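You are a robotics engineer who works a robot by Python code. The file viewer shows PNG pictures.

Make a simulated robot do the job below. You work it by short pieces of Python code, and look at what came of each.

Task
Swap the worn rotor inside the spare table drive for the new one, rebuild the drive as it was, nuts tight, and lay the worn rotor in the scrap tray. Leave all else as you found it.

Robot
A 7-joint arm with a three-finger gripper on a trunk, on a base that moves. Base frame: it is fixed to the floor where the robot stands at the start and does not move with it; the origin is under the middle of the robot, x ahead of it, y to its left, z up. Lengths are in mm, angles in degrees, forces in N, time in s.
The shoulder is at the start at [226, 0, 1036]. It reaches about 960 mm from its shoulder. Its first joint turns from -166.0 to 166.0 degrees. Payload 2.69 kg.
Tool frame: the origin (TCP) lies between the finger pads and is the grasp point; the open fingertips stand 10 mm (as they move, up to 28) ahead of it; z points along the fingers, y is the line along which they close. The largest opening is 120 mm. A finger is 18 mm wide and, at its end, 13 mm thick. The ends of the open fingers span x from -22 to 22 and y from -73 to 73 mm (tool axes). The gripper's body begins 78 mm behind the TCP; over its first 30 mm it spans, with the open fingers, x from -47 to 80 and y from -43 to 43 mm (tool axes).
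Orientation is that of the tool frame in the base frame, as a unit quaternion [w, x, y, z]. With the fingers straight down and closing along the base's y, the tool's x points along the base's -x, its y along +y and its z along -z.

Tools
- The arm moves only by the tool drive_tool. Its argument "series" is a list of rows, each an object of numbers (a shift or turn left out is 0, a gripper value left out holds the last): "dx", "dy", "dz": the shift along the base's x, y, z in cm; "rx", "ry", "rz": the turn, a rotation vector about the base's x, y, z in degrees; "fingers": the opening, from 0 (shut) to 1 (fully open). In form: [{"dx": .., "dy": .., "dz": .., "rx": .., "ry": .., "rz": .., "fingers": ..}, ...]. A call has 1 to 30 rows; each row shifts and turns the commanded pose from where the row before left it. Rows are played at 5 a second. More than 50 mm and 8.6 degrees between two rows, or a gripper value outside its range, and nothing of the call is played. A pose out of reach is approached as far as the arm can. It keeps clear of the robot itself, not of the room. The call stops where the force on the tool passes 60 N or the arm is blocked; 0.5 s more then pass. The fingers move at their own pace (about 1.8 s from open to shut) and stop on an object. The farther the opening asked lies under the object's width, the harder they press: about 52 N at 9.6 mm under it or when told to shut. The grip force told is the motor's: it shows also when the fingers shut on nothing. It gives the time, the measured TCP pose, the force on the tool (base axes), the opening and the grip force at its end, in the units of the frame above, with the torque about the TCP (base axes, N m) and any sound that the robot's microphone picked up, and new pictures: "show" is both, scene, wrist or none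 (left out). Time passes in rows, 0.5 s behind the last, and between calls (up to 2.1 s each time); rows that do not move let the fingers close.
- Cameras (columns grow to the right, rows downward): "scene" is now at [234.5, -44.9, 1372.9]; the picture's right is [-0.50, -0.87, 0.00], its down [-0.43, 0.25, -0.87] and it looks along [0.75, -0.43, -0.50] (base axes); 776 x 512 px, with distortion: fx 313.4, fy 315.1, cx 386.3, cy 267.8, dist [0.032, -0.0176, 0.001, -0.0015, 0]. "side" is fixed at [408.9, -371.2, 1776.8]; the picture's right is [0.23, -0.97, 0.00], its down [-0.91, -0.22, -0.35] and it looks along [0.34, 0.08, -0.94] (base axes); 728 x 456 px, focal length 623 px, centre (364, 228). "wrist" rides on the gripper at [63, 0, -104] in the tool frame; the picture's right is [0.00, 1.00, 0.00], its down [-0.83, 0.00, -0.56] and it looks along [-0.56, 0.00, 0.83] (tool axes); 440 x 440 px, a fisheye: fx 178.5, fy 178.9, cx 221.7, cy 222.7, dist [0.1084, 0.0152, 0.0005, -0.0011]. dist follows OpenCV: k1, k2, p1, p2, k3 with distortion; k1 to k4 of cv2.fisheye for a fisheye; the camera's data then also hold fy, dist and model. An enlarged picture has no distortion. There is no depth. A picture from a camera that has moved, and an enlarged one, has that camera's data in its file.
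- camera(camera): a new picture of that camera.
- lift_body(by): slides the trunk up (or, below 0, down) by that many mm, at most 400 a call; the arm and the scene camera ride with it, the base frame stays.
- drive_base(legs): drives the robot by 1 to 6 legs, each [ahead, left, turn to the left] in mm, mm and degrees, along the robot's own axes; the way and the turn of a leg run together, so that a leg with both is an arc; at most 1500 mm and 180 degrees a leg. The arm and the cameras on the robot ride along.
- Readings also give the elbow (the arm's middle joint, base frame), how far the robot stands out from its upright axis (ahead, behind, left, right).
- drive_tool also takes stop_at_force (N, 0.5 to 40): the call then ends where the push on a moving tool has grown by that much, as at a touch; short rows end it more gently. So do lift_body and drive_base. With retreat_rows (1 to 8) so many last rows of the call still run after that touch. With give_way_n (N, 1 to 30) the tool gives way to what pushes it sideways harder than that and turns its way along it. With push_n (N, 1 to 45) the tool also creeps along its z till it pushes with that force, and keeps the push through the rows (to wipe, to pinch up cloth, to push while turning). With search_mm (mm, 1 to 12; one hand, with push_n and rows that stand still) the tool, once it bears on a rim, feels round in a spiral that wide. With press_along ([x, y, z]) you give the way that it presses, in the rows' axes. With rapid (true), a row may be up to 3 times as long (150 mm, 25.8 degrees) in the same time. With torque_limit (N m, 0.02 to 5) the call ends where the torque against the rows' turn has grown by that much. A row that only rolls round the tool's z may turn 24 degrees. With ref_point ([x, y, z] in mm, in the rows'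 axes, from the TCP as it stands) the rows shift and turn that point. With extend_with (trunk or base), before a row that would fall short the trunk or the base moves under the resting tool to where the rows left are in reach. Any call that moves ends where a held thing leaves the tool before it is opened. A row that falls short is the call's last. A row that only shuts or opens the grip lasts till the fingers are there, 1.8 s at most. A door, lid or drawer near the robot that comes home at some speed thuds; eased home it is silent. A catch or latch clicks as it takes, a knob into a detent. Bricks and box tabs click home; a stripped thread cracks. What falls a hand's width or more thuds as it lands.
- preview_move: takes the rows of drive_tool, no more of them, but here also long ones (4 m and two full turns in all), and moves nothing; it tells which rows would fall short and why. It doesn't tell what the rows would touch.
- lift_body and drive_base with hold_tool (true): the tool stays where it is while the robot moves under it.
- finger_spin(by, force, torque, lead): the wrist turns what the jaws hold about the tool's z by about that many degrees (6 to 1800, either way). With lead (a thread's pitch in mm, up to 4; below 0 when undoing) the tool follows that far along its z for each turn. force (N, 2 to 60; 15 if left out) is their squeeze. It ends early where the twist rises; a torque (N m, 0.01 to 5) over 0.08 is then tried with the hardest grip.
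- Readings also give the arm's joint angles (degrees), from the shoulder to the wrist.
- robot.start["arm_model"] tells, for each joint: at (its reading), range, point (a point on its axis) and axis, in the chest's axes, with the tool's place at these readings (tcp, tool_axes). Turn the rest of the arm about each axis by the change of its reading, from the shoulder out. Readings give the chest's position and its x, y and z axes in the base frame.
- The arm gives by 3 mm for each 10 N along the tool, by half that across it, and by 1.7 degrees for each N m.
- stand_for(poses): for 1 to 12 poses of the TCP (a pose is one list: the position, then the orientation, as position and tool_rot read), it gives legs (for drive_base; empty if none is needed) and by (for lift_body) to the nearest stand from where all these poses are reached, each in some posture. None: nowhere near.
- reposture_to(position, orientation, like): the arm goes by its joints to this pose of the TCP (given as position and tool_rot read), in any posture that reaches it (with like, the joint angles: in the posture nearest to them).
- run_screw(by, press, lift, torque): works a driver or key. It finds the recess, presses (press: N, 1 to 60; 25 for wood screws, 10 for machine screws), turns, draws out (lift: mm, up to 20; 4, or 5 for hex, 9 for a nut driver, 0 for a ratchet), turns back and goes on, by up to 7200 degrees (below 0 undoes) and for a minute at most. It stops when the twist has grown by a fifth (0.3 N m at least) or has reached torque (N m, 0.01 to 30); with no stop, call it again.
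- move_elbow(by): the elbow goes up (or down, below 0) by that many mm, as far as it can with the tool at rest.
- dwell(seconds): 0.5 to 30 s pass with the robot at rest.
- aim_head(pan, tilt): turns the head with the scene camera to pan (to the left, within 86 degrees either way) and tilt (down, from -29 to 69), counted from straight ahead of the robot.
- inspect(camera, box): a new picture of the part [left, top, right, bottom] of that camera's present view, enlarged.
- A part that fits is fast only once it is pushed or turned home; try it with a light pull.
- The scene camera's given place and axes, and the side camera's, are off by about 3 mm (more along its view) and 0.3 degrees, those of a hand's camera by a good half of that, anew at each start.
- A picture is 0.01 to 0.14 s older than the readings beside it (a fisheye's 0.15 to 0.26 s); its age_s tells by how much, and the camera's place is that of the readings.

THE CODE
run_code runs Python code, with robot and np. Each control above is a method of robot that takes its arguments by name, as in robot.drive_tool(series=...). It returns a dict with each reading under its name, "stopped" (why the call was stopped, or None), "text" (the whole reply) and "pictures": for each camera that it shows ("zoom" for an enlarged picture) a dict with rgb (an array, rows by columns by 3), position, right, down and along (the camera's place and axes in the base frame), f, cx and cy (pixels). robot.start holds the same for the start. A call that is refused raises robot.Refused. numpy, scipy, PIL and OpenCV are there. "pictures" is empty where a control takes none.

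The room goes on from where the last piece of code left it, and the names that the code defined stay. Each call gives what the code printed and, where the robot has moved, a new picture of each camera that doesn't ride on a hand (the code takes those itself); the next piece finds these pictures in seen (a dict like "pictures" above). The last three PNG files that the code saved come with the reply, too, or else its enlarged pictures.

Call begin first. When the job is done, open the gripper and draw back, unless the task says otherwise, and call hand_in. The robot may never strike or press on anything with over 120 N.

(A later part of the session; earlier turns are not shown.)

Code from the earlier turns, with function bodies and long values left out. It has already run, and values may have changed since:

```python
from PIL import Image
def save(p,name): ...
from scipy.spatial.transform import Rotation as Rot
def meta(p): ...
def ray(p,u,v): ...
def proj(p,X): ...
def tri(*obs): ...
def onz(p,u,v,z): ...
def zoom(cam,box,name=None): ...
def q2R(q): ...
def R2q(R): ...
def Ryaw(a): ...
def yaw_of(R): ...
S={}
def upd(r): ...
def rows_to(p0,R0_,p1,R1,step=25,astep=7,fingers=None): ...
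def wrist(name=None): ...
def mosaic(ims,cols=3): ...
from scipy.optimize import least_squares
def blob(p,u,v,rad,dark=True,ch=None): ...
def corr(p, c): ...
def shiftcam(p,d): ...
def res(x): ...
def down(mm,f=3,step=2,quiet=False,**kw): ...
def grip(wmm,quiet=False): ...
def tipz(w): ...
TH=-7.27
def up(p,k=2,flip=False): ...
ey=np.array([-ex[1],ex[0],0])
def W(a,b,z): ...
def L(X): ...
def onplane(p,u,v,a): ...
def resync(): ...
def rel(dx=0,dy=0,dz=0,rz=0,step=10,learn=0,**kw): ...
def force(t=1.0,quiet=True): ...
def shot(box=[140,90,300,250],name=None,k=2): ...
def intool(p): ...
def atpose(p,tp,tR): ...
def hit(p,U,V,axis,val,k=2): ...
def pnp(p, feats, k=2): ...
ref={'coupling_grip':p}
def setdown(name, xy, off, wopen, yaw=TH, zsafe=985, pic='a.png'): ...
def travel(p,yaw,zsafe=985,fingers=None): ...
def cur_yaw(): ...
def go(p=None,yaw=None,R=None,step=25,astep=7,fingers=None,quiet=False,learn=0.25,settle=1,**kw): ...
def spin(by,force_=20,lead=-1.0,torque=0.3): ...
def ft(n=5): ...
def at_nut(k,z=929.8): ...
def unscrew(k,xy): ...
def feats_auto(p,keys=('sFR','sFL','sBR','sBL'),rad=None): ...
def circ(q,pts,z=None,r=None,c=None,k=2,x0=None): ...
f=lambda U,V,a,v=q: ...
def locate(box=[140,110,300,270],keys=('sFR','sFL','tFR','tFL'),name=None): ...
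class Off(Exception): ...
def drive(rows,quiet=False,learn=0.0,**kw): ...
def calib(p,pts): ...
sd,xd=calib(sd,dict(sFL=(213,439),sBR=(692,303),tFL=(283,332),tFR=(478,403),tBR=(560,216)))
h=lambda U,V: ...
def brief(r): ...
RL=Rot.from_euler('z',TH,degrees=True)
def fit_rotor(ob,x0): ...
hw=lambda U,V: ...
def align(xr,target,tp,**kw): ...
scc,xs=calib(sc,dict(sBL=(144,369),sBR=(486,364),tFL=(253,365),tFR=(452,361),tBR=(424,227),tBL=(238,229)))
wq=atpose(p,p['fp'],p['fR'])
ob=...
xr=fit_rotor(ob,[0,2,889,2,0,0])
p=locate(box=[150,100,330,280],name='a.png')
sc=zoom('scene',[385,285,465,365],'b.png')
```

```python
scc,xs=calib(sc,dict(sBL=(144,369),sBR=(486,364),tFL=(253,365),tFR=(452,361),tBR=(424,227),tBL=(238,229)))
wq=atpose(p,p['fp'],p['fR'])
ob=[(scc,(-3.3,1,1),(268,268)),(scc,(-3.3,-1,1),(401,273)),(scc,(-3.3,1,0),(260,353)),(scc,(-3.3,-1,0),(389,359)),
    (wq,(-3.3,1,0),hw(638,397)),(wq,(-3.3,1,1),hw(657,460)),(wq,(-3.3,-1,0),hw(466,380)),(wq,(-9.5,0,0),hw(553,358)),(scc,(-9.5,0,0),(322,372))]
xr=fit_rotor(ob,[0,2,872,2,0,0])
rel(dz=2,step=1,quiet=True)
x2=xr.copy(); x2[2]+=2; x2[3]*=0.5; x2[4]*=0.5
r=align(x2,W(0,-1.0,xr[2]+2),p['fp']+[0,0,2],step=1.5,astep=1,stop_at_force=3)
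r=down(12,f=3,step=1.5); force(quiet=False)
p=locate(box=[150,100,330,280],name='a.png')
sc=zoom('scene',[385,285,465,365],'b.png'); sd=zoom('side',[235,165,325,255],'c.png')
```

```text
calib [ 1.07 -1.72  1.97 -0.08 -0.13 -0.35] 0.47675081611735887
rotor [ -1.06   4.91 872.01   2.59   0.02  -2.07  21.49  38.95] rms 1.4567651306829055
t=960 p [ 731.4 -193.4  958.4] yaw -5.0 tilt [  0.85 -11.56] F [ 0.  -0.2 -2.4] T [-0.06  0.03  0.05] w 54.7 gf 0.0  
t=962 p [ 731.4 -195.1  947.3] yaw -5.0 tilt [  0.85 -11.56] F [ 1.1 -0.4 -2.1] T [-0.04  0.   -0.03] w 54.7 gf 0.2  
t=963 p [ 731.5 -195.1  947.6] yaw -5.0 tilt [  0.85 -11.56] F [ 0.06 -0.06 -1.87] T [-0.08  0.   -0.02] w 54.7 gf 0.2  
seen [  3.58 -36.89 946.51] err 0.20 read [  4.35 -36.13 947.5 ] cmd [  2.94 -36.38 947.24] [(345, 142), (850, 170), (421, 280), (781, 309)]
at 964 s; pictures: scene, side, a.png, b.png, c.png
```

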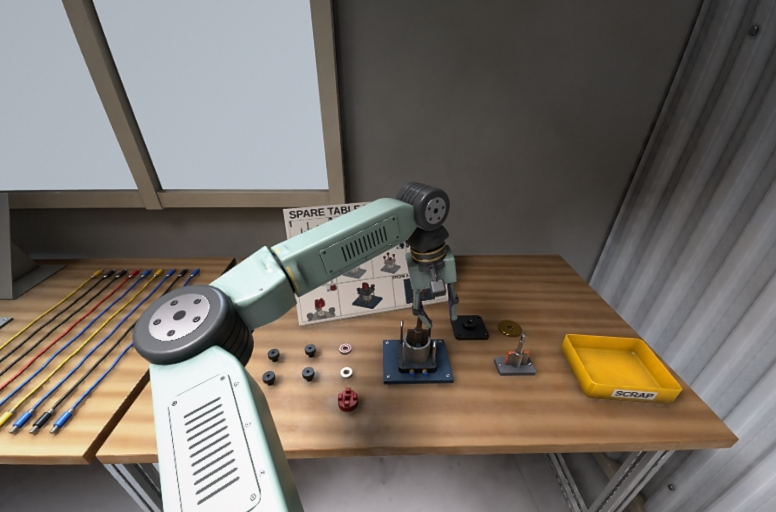

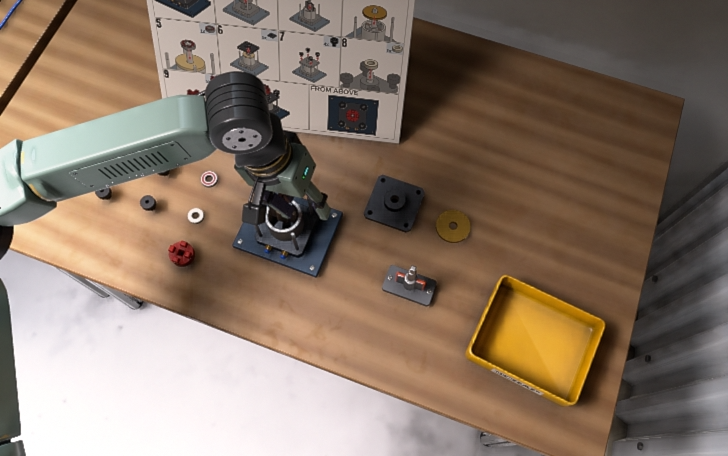

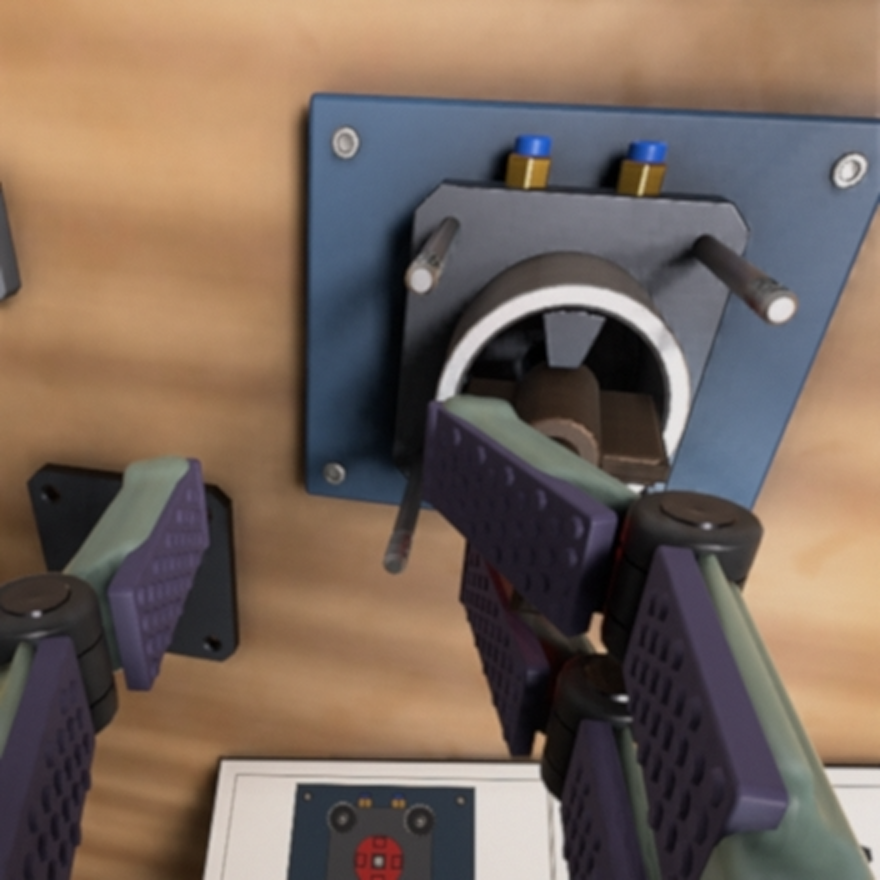

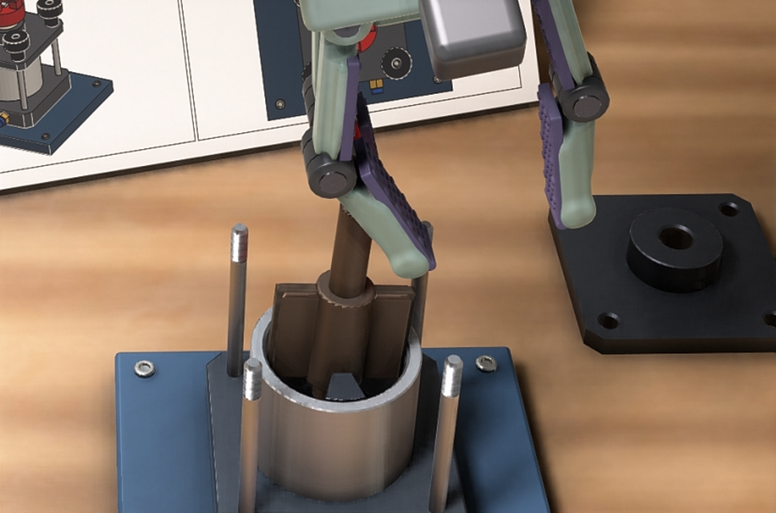

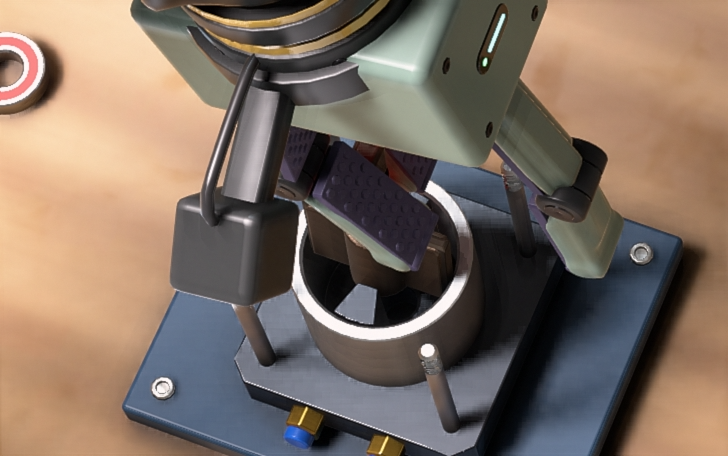

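```python
d=2.5*ey
r=rel(d[0],d[1],-16,step=1.2,stop_at_force=4); force(quiet=False)
if not r['stopped']:
    r=down(22,f=4,step=1.0); force(quiet=False)
p=locate(box=[150,100,330,280],keys=('sFR','tFR','tFL'),name='a.png')
sc=zoom('scene',[385,285,465,365],'b.png'); sd=zoom('side',[235,165,325,255],'c.png')
```

```text
t=967 p [ 731.5 -192.8  932.8] yaw -5.0 tilt [  0.84 -11.67] F [-0.1 -0.5 -1.8] T [-0.13  0.03 -0.01] w 54.7 gf 0.0  
t=968 p [ 731.4 -192.9  932.9] yaw -5.0 tilt [  0.84 -11.67] F [ 0.17 -0.49 -1.82] T [-0.12  0.    0.  ] w 54.7 gf 0.0  
t=972 p [ 731.3 -192.4  920. ] yaw -5.1 tilt [  0.95 -11.46] F [-0.2  0.2  0.1] T [-0.03  0.   -0.02] w 54.7 gf 0.2 STOP:stopped in row 15: the force on the tool changed by as much as was ask 
t=973 p [ 731.3 -192.4  920. ] yaw -5.1 tilt [  0.95 -11.57] F [0.52 0.03 0.36] T [-0.04 -0.05 -0.01] w 54.7 gf 0.7  
seen [  2.94 -34.08 919.62] err 0.24 read [  3.91 -33.46 920.  ] cmd [  3.91 -33.46 920.  ] [(313, 149), (385, 316), (811, 353)]
at 973 s; pictures: scene, side, a.png, b.png, c.png
```

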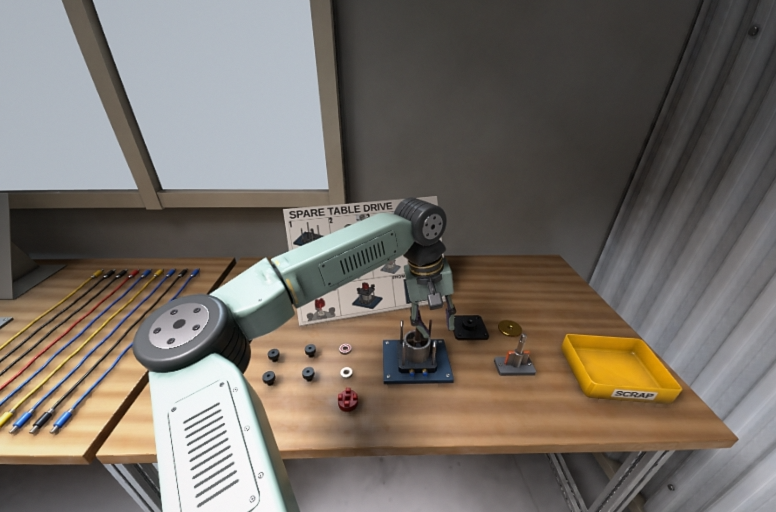

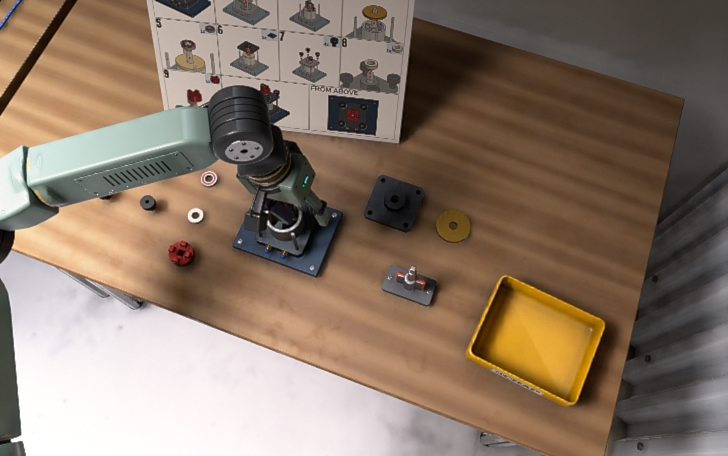

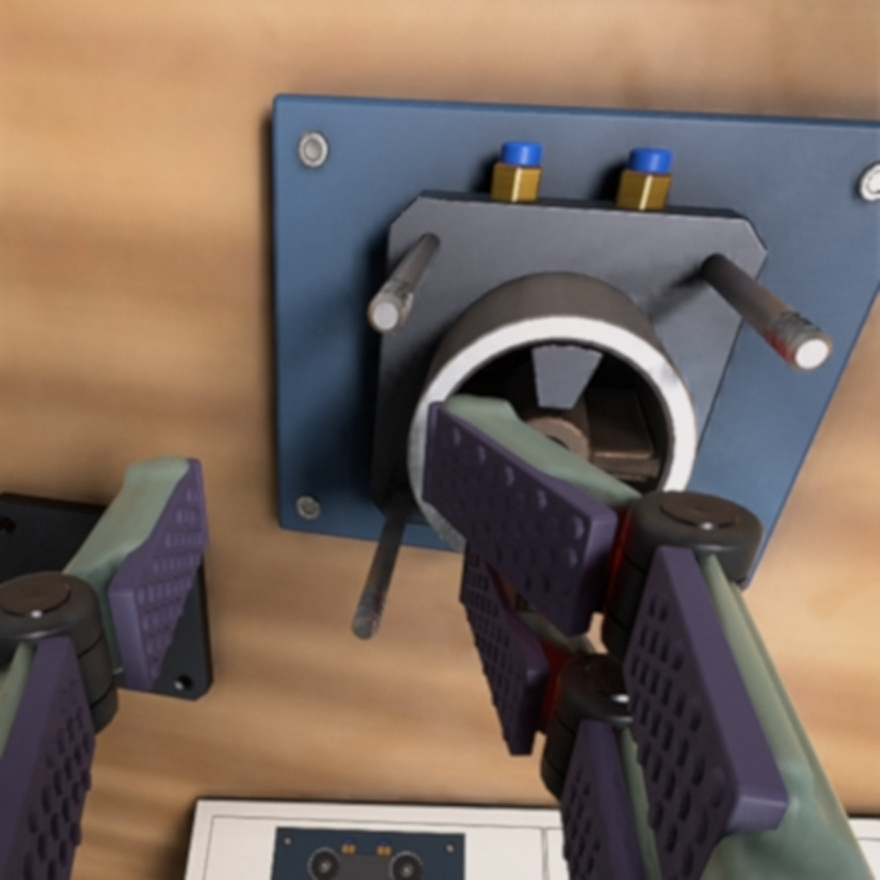

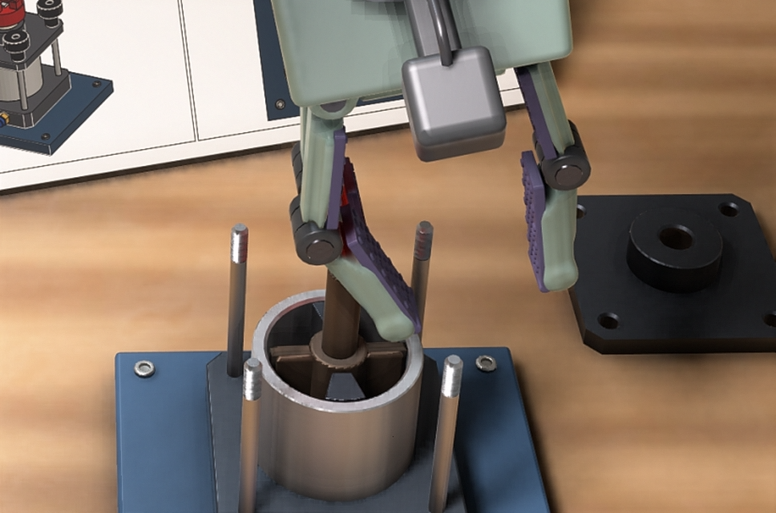

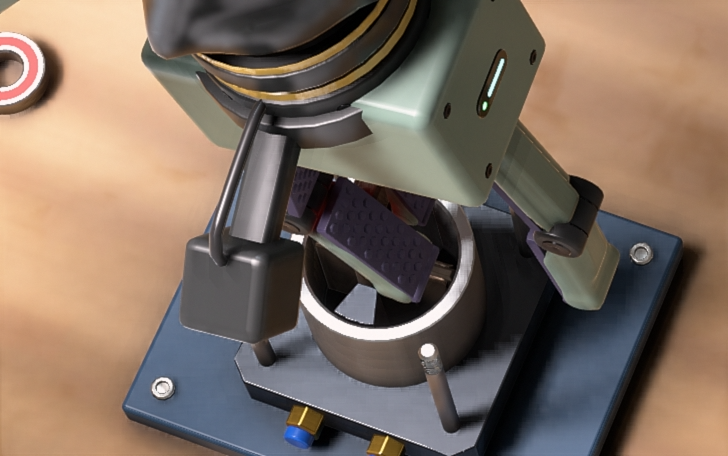

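```python
scc,xs=calib(sc,dict(sBL=(144,369),sBR=(486,364),tFL=(253,365),tFR=(452,361),tBR=(424,227),tBL=(238,229)))
wq=atpose(p,p['fp'],p['fR'])
print('hub top front',onplane(scc,337,372,-9.5),'vane top',onplane(scc,285,358,-3.3),onplane(scc,385,360,-3.3))
print('rim front',onplane(scc,333,411,-29),'post top front',onplane(scc,343,373,-10.5))
X,e=tri((scc,336,372),(wq,*hw(556,414))); print(L(X),e)
X,e=tri((scc,275,358),(wq,*hw(650,452))); print(L(X),e)
X,e=tri((scc,333,373),(wq,*hw(572,408))); print('post corner',L(X),e)
```

```text
calib [ 0.98 -1.8   1.97 -0.08 -0.13 -0.35] 0.47753285829409825
hub top front [ -9.5    1.08 870.3 ] vane top [ -3.3   18.07 870.97] [ -3.3  -15.93 869.27]
rim front [-29.     4.59 872.44] post top front [-10.5   -0.8  870.81]
[ -9.4    0.97 869.93] [0.45, 0.45]
[ -3.75  20.9  870.89] [0.71, 0.71]
post corner [-12.11   2.94 872.59] [0.12, 0.12]
at 973 s; pictures: none, as the robot has not moved
```

```python
for i in range(6):
    d=-3*ey
    r=rel(d[0],d[1],0,step=0.75,stop_at_force=15,quiet=True); F=force(0.6,quiet=False)
    if r['stopped'] or np.linalg.norm(F)>18: break
p=shot([150,100,330,280],'a.png')
sc=zoom('scene',[385,285,465,365],'b.png')
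```

```text
t=975 p [ 730.4 -195.7  920.5] yaw -5.1 tilt [  0.84 -11.45] F [0.51 1.14 2.64] T [ 0.11 -0.05  0.01] w 54.7 gf 0.7  
t=977 p [ 729.6 -197.3  922. ] yaw -4.9 tilt [  0.87 -11.34] F [0.47 2.67 3.  ] T [ 0.2  -0.02  0.01] w 54.7 gf 1.4  
t=979 p [ 729.4 -199.8  921.5] yaw -5.0 tilt [  0.98 -11.23] F [0.09 3.3  4.25] T [ 0.22 -0.03  0.03] w 54.7 gf 1.8  
t=981 p [ 728.9 -202.   922.8] yaw -5.0 tilt [  0.98 -11.12] F [0.43 6.48 4.32] T [ 0.22 -0.02  0.02] w 55.2 gf 3.6  
t=983 p [ 728.2 -206.7  920.6] yaw -4.9 tilt [  0.86 -11.45] F [-0.59  1.24  2.3 ] T [ 0.08  0.06 -0.01] w 53.9 gf 0.0  
t=985 p [ 726.7 -209.1  921.4] yaw -4.9 tilt [  0.86 -11.56] F [ 0.08  1.05 -0.31] T [0.03 0.07 0.  ] w 54.2 gf 0.4
at 986 s; pictures: scene, side, a.png, b.png
```

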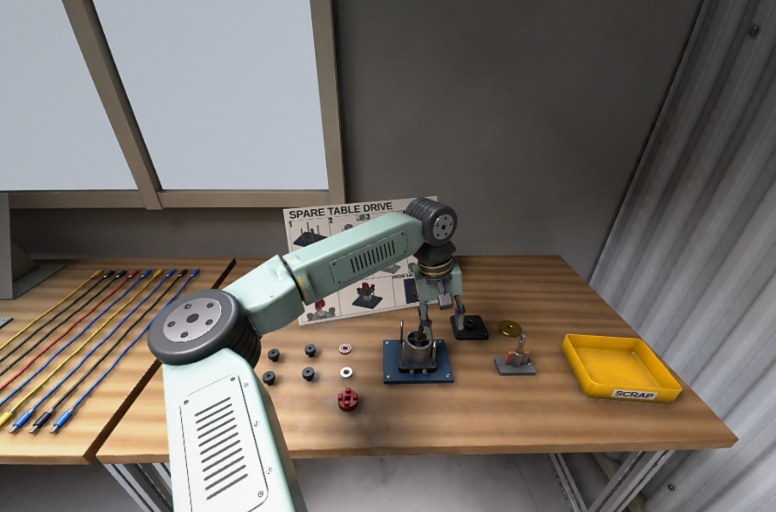

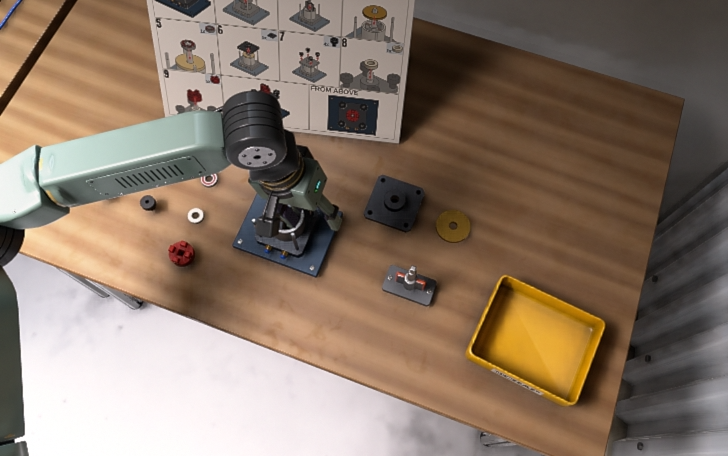

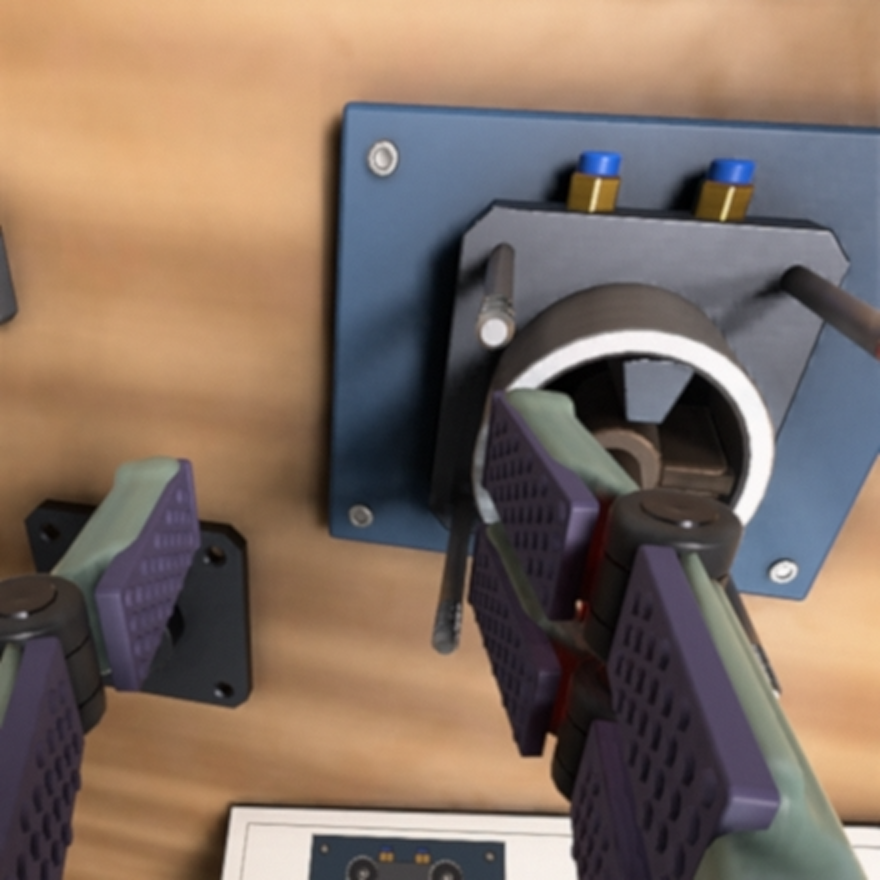

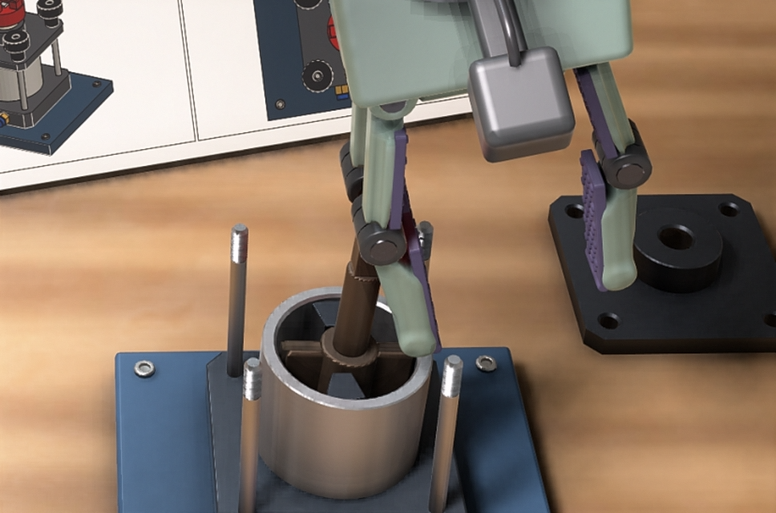

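```python
ims=[]
for i in range(3):
    d=-2*ey
    r=rel(d[0],d[1],0,step=0.5,stop_at_force=8,quiet=True); F=force(0.6,quiet=False)
    ims.append(zoom('scene',[395,305,455,365])['rgb'][:,130:650])
    if r['stopped'] or np.linalg.norm(F)>8: break
Image.fromarray(mosaic(ims)).save('b.png')
p=shot([150,100,330,280],'a.png')
```

```text
t=988 p [ 726.5 -211.9  920.7] yaw -4.9 tilt [  0.86 -11.56] F [-0.2   0.23  0.15] T [-0.03  0.    0.02] w 54.1 gf 0.1  
t=990 p [ 725.4 -213.2  920.2] yaw -4.9 tilt [  0.86 -11.56] F [-0.08 -0.03 -0.16] T [ 0.01 -0.02  0.01] w 54.1 gf 0.1  
t=992 p [ 726.4 -216.1  918.5] yaw -4.8 tilt [  0.87 -11.56] F [0.18 0.18 0.11] T [ 0.03  0.01 -0.02] w 54.1 gf 0.1
at 992 s; pictures: scene, side, b.png, a.png
```

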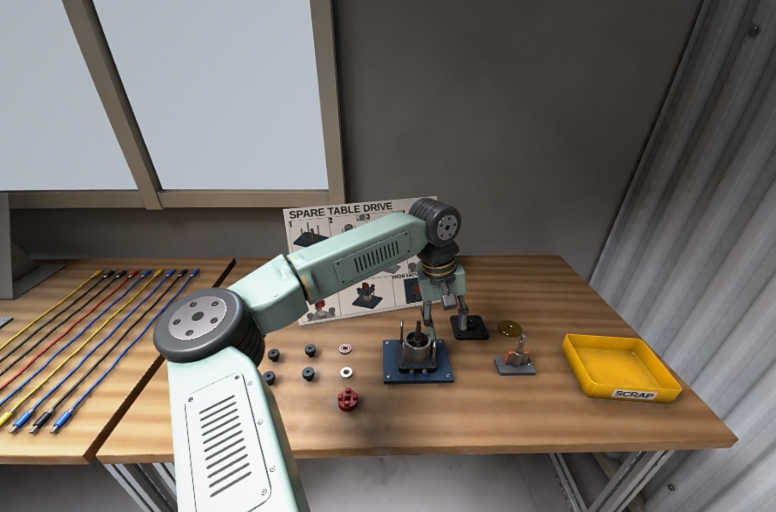

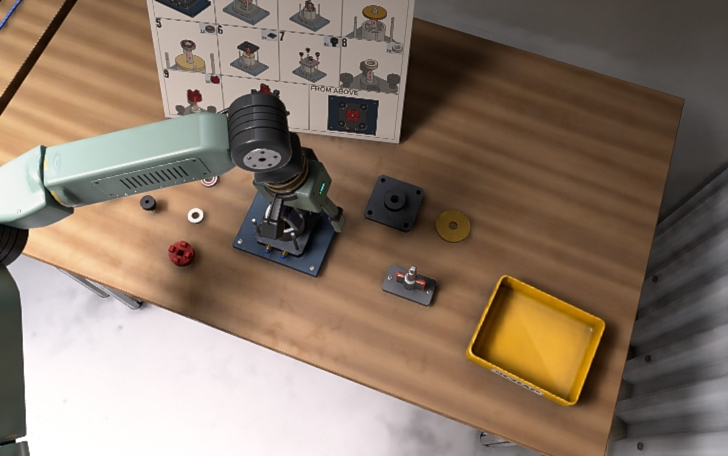

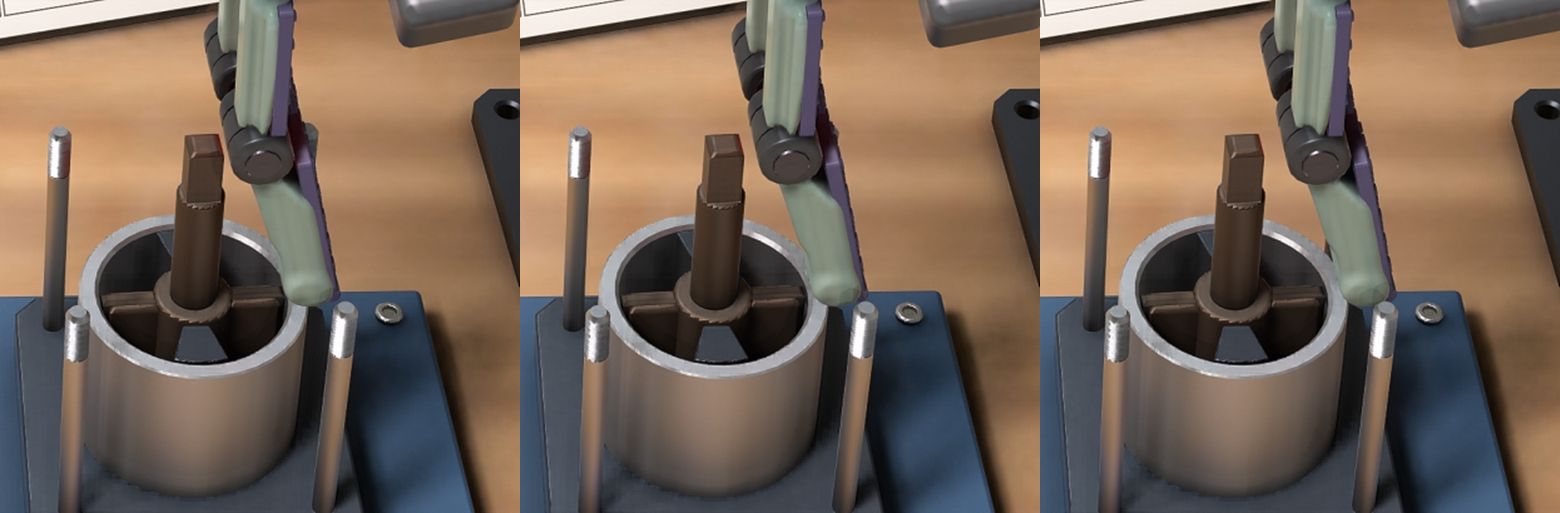

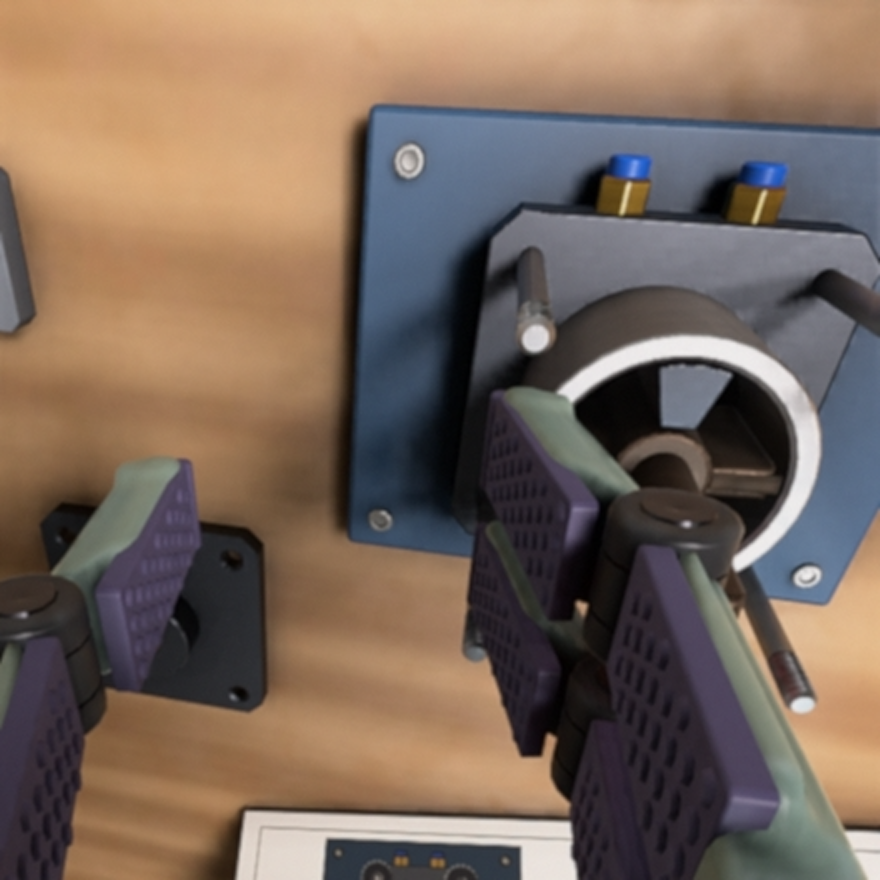

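```python
r=rel(dz=50,step=3,stop_at_force=4)
if not r['stopped']:
    go([S['cp'][0],S['cp'][1],990],step=10,quiet=True)
    go(W(0,0,990),yaw=TH,step=10,astep=3,fingers=40/120)
    go(W(0,0,958),yaw=TH,step=8)
    p=locate(name='a.png'); ref['open2']=p
    zoom('scene',[395,305,455,365],'b.png')
```

```text
t=996 p [ 726.6 -216.8  968.9] yaw -4.7 tilt [  1.1  -11.57] F [ 0.2 -0.2 -0.5] T [-0.01  0.    0.01] w 54.1 gf 0.6  
t=999 p [ 729.9 -158.8  987.9] yaw -6.9 tilt [ 0.1  -0.24] F [-0.7  0.4 -0.3] T [ 0.01 -0.01  0.04] w 40.1 gf 0.1  
t=1000 p [ 730.3 -157.3  957.2] yaw -7.3 tilt [ 0.1  -0.24] F [-0.3  0.3 -0.7] T [ 0.01  0.   -0.01] w 40.1 gf 0.0  
seen [ -1.32  -0.03 957.14] err 0.22 read [ -1.71   1.1  957.5 ] cmd [ -0.38   0.31 957.8 ] [(196, 121), (709, 122), (272, 261), (629, 261)]
at 1000 s; pictures: scene, side, a.png, b.png
```

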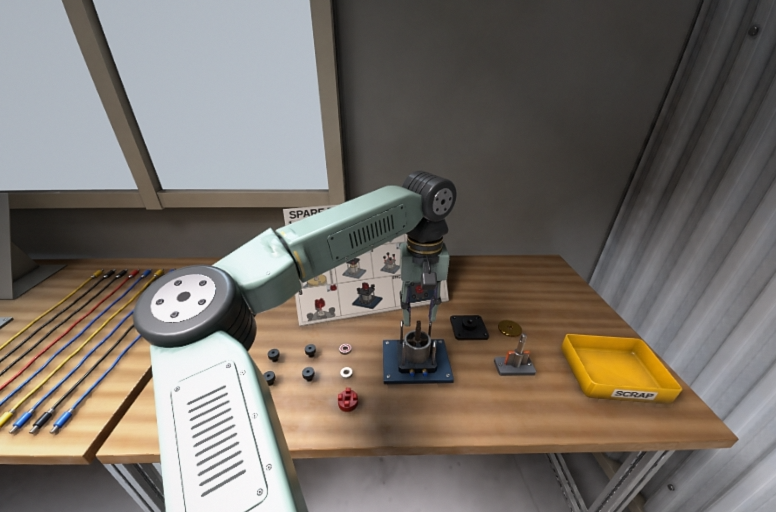

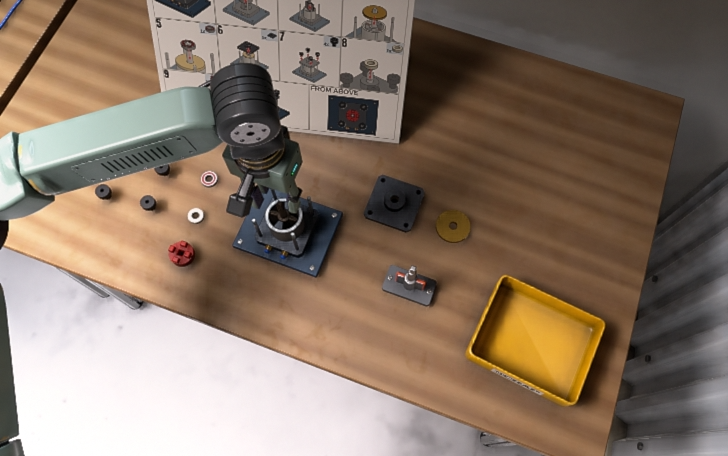

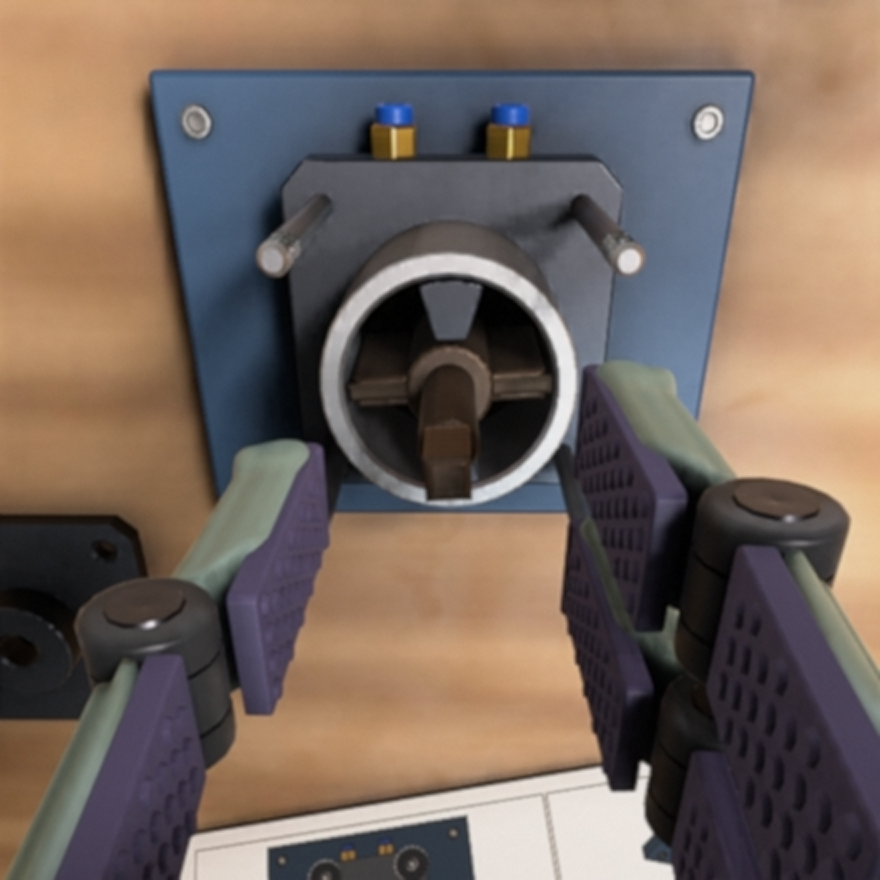

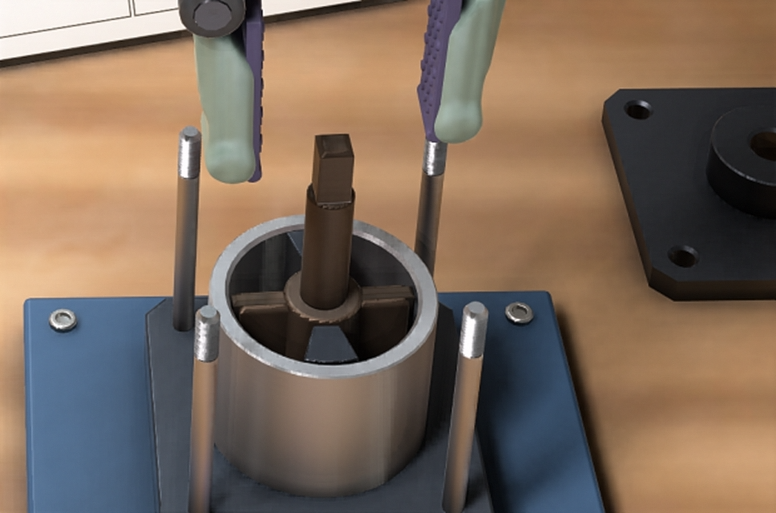

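```python
wq=atpose(p,p['fp'],p['fR'])
c_,z_,r_,e=circ(wq,[(449,253),(321,385),(577,385),(500,498),(400,496),(360,288),(538,288)],r=29); print('sleeve',L([*c_,z_]),e)
c_,z_,r_,e=circ(wq,[(449,253),(321,385),(577,385),(500,498),(400,496),(360,288),(538,288)],z=871.3); print('sleeve',L([*c_,z_]),r_,e)
print('shaft top',[L(hit(wq,U,V,2,920.5)) for U,V in [(426,498),(471,497),(425,459),(471,458)]])
sd=shiftcam(robot.camera(camera='side')['pictures']['side'],xd)
tz=zoom('side',[440,255,630,425],'a.png'); tzc=shiftcam(tz,xd)
sz=zoom('scene',[555,320,690,415],'b.png'); szc=shiftcam(sz,xs)
print(meta(tz),meta(sz))
```

```text
sleeve [  0.25  -0.32 870.41] 0.16457250942611074
sleeve [ -0.04  -0.32 871.3 ] 28.86309466350383 0.1637982842538898
shaft top [array([  3.61,  -4.31, 920.5 ]), array([  3.4,   3.8, 920.5]), array([ -3.84,  -4.36, 920.5 ]), array([ -4.04,   3.7 , 920.5 ])]
{'position': array([ 408.9, -371.2, 1776.8]), 'right': array([ 0.23, -0.97,  0.  ]), 'down': array([-0.91, -0.22, -0.35]), 'along': array([ 0.34,  0.08, -0.94]), 'f': 1671.7, 'cx': -94.7, 'cy': -72.4, 'age_s': 0.095} {'position': array([ 244.7,  -14.3, 1365.7]), 'right': array([-0.14, -0.99,  0.  ]), 'down': array([-0.53,  0.08, -0.85]), 'along': array([ 0.84, -0.12, -0.53]), 'f': 1717.3, 'cx': -893.8, 'cy': -279.7, 'age_s': 0.077}
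at 1000 s; pictures: a.png, b.png
```

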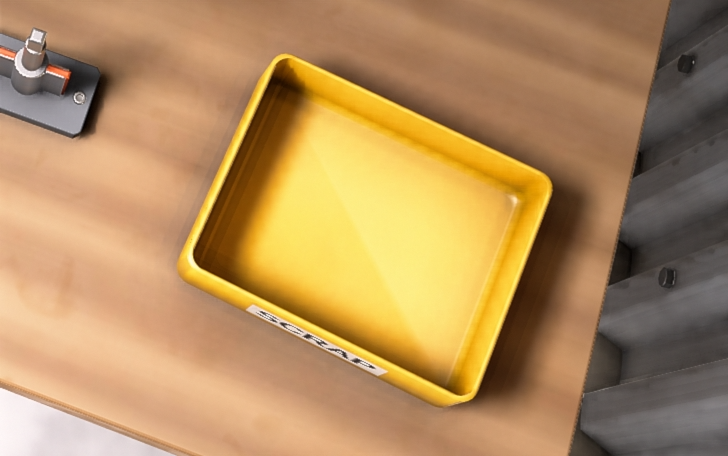

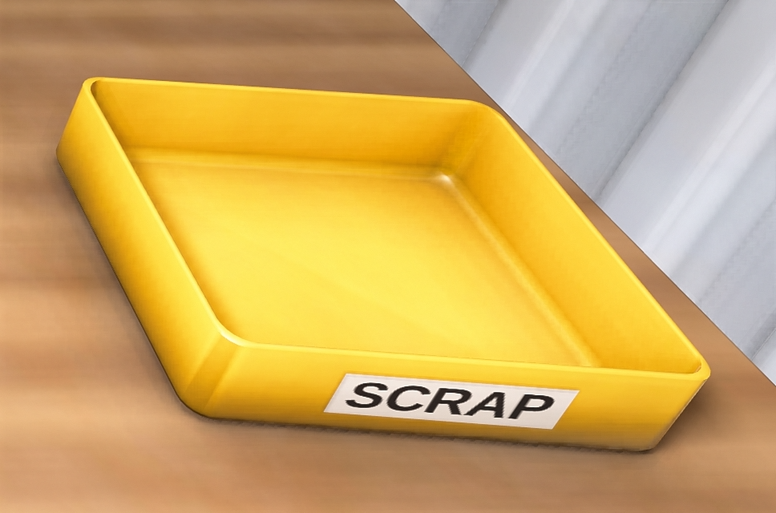

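```python
TR=[]
for a,b in [((280,56),(88,80)),((549,182),(486,103)),((468,400),(706,378)),((190,263),(230,341))]:
    X,e=tri((tzc,*a),(szc,*b)); TR.append(X); print(X,e)
TR=np.array(TR); TC=TR.mean(0); print(TC)
psi=-50; tilt=56
hd=np.array([np.cos(np.radians(psi)),np.sin(np.radians(psi)),0])
Rlay=Ryaw(psi+180)*Rot.from_euler('y',tilt,degrees=True); print(Rlay.as_matrix())
tip=np.array([TC[0],TC[1],808])+42*hd
Tlay=tip-Rlay.apply([0,0,92]); print(Tlay)
def prev(way):
    rows=[]; p0=S['cp'].copy(); R_=S['cR']
    for p1,R1 in way:
        rows+=rows_to(p0,R_,p1,R1,step=120,astep=40); p0=np.array(p1,float); R_=R1
    print(len(rows),robot.preview_move(series=rows)['text'])
way=[(W(0,0,1012),Ryaw(TH)),([590,-260,1012],Ryaw(65)),([560,-380,1000],Ryaw(130)),([Tlay[0]-15,Tlay[1]+20,960],Rlay),(Tlay,Rlay)]
prev(way)
grip(22,True)
go(W(0.5,-0.6,930),yaw=TH,step=5)
go(W(0.5,-0.6,912),step=2,stop_at_force=3,learn=0)
p0=locate()
grip(12);grip(6);grip(0)
p1=locate(); ref['worn_grip']=p1
Image.fromarray(mosaic([up(p0),up(p1)],2)).save('a.png')
zoom('scene',[395,305,455,365],'b.png')
```

```text
[ 720.15 -514.43  847.61] [0.12, 0.12]
[ 682.27 -672.97  847.16] [0.58, 0.58]
[ 553.34 -643.81  842.16] [0.02, 0.02]
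[ 591.65 -484.24  844.14] [0.24, 0.24]
[ 636.85 -578.86  845.27]
[[ 0.36 -0.77  0.53]
 [-0.43 -0.64 -0.64]
 [ 0.83  0.   -0.56]]
[ 614.82 -552.61  859.45]
8 every row is in reach
t=1003 p [ 731.4 -159.3  929.9] yaw -7.5 tilt [-0.01 -0.23] F [ 0.5 -0.5  0.5] T [0.   0.02 0.  ] w 22.1 gf 0.0  
t=1005 p [ 731.3 -160.5  913.5] yaw -7.5 tilt [-0.01 -0.23] F [0.7 0.6 0.2] T [ 0.03 -0.01  0.01] w 22.1 gf 0.1  
seen [ -0.8   -1.35 911.97] err 0.16 read [ -0.21  -1.93 913.8 ] cmd [  0.5  -0.6 912. ] [(146, 130), (771, 132), (222, 321), (696, 322)]
t=1007 p [ 731.3 -160.6  913.8] yaw -7.3 tilt [0.13 0.22] F [ 0.04 -0.1  -0.21] T [-0.02 -0.01  0.02] w 12.0 gf 0.0  
t=1008 p [ 731.4 -160.4  913.8] yaw -7.5 tilt [-0.01 -0.11] F [0.53 0.69 0.28] T [ 0.05 -0.03  0.01] w 10.3 gf 18.9  
t=1009 p [ 731.4 -160.3  913.7] yaw -7.3 tilt [ 0.1  -0.24] F [0.46 0.9  0.08] T [0.   0.   0.01] w 10.3 gf 49.0  
seen [ -0.65  -1.13 911.9 ] err 0.16 read [ -0.05  -1.61 913.7 ] cmd [  0.5  -0.6 912. ] [(143, 129), (769, 131), (220, 320), (695, 320)]
at 1010 s; pictures: scene, side, a.png, b.png
```

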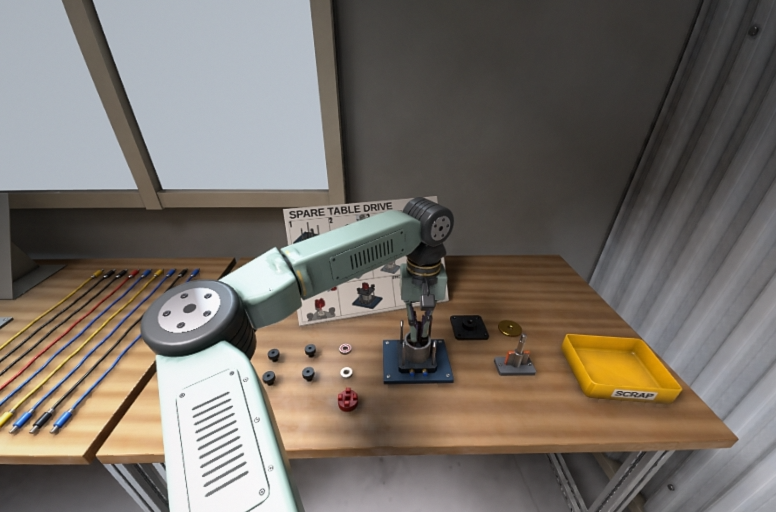

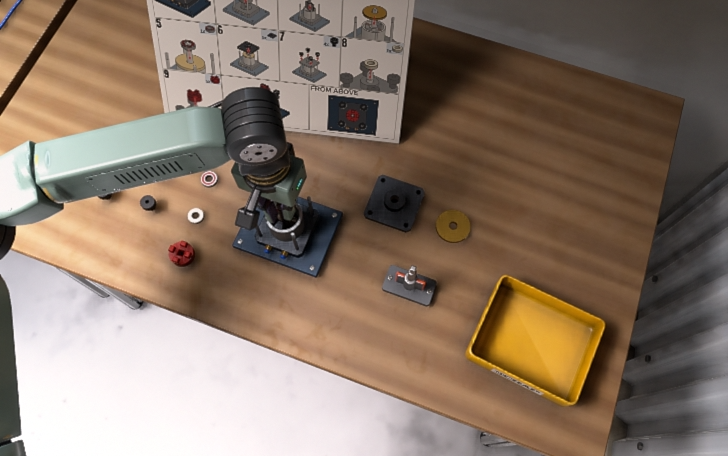

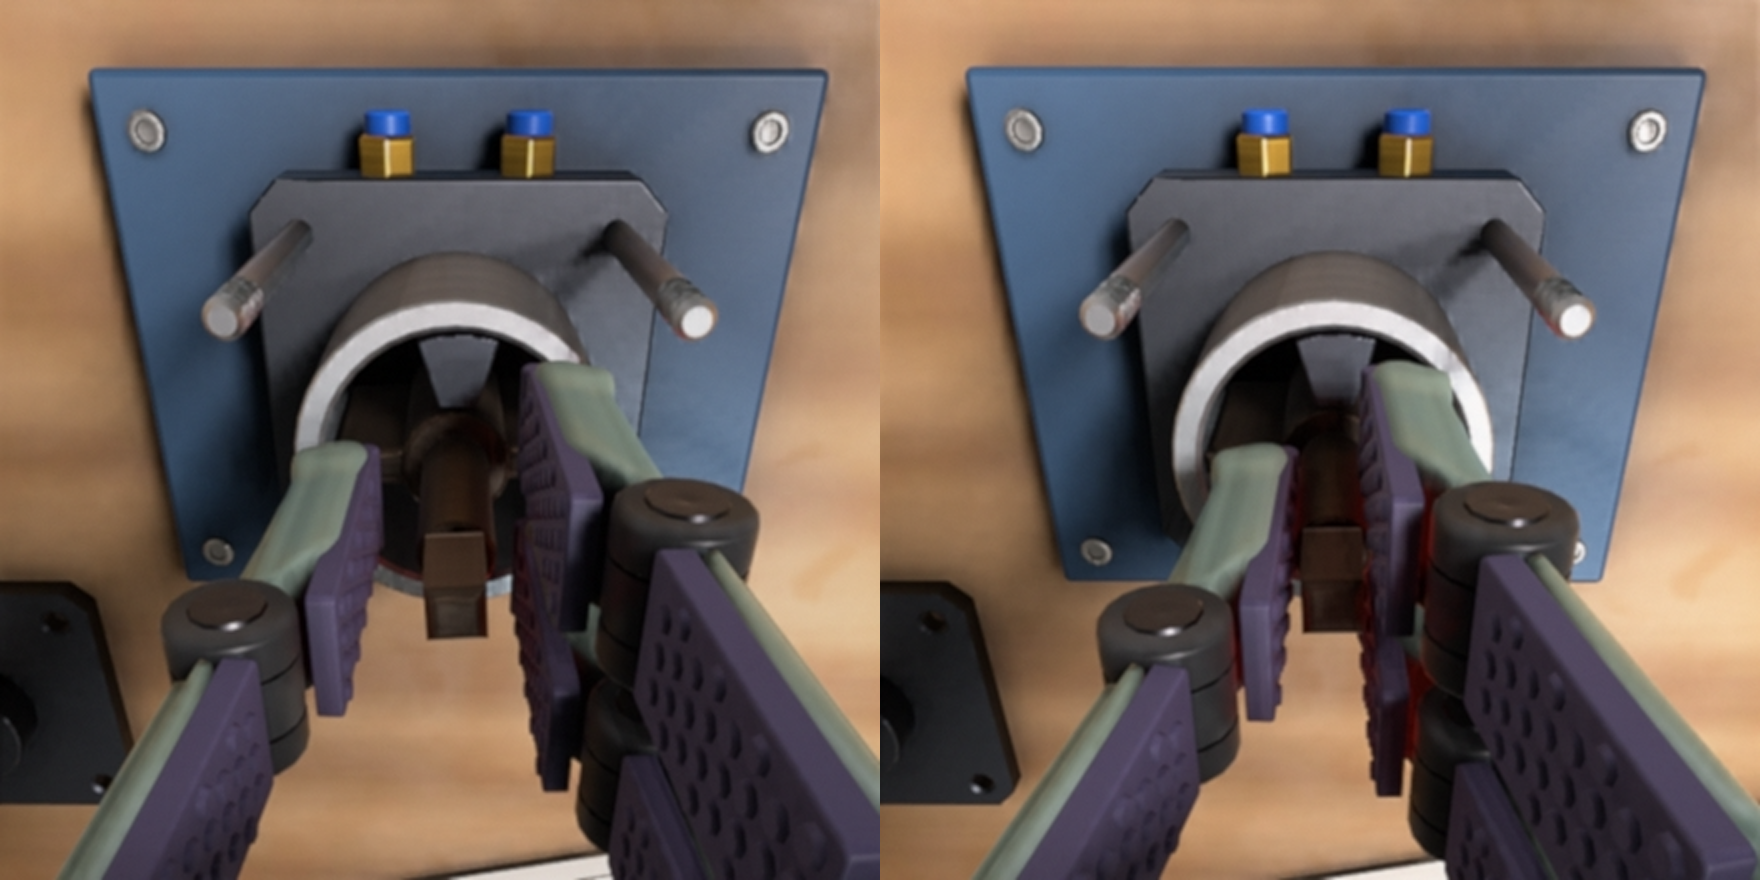

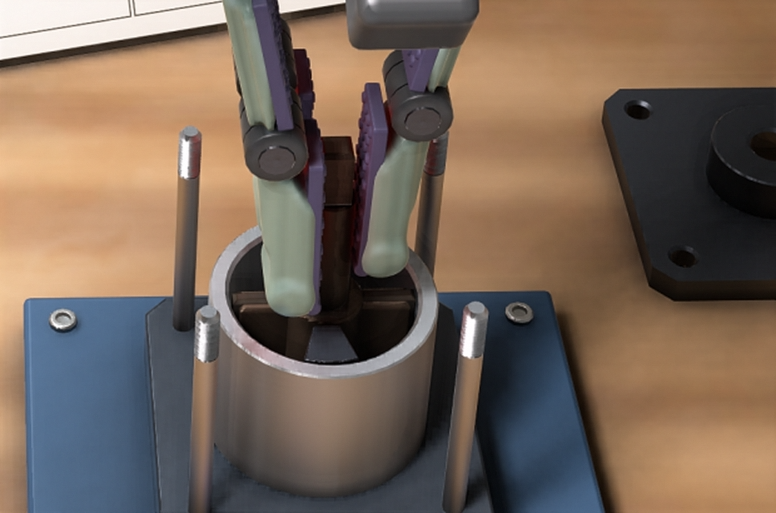

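```python
rel(dx=0.4,dy=0.4,quiet=True)
for i in range(3):
    r=rel(dz=20,step=2,stop_at_force=6,quiet=True); force(0.6,quiet=False)
    if r['stopped']: break
p=locate(name='a.png'); ref['worn_lift']=p
if not r['stopped']:
    go(W(0,0,1012),step=8)
zoom('scene',[380,285,460,365],'b.png')
```

```text
t=1013 p [ 730.5 -159.3  931.2] yaw -7.5 tilt [ 0.11 -0.12] F [-0.03 -0.27 -1.78] T [ 0.02 -0.01 -0.01] w 10.3 gf 49.4  
t=1016 p [ 730.  -158.8  951.9] yaw -7.5 tilt [ 0.11 -0.12] F [-0.17  0.24 -1.73] T [ 0.01  0.01 -0.03] w 10.3 gf 48.8  
t=1019 p [ 731.8 -159.7  971.7] yaw -7.5 tilt [ 0.11 -0.12] F [ 0.06 -0.14 -1.97] T [-0.01  0.01  0.02] w 10.3 gf 48.3  
seen [ -0.28  -1.11 970.91] err 0.17 read [  0.27  -0.96 971.7 ] cmd [  0.85  -0.15 972.  ] [(211, 113), (700, 114), (289, 240), (623, 241)]
t=1021 p [ 731.2 -158.5 1012.7] yaw -7.3 tilt [ 0.11 -0.12] F [ 0.4  0.9 -1.8] T [-0.02  0.   -0.01] w 10.3 gf 48.4
at 1021 s; pictures: scene, side, a.png, b.png
```

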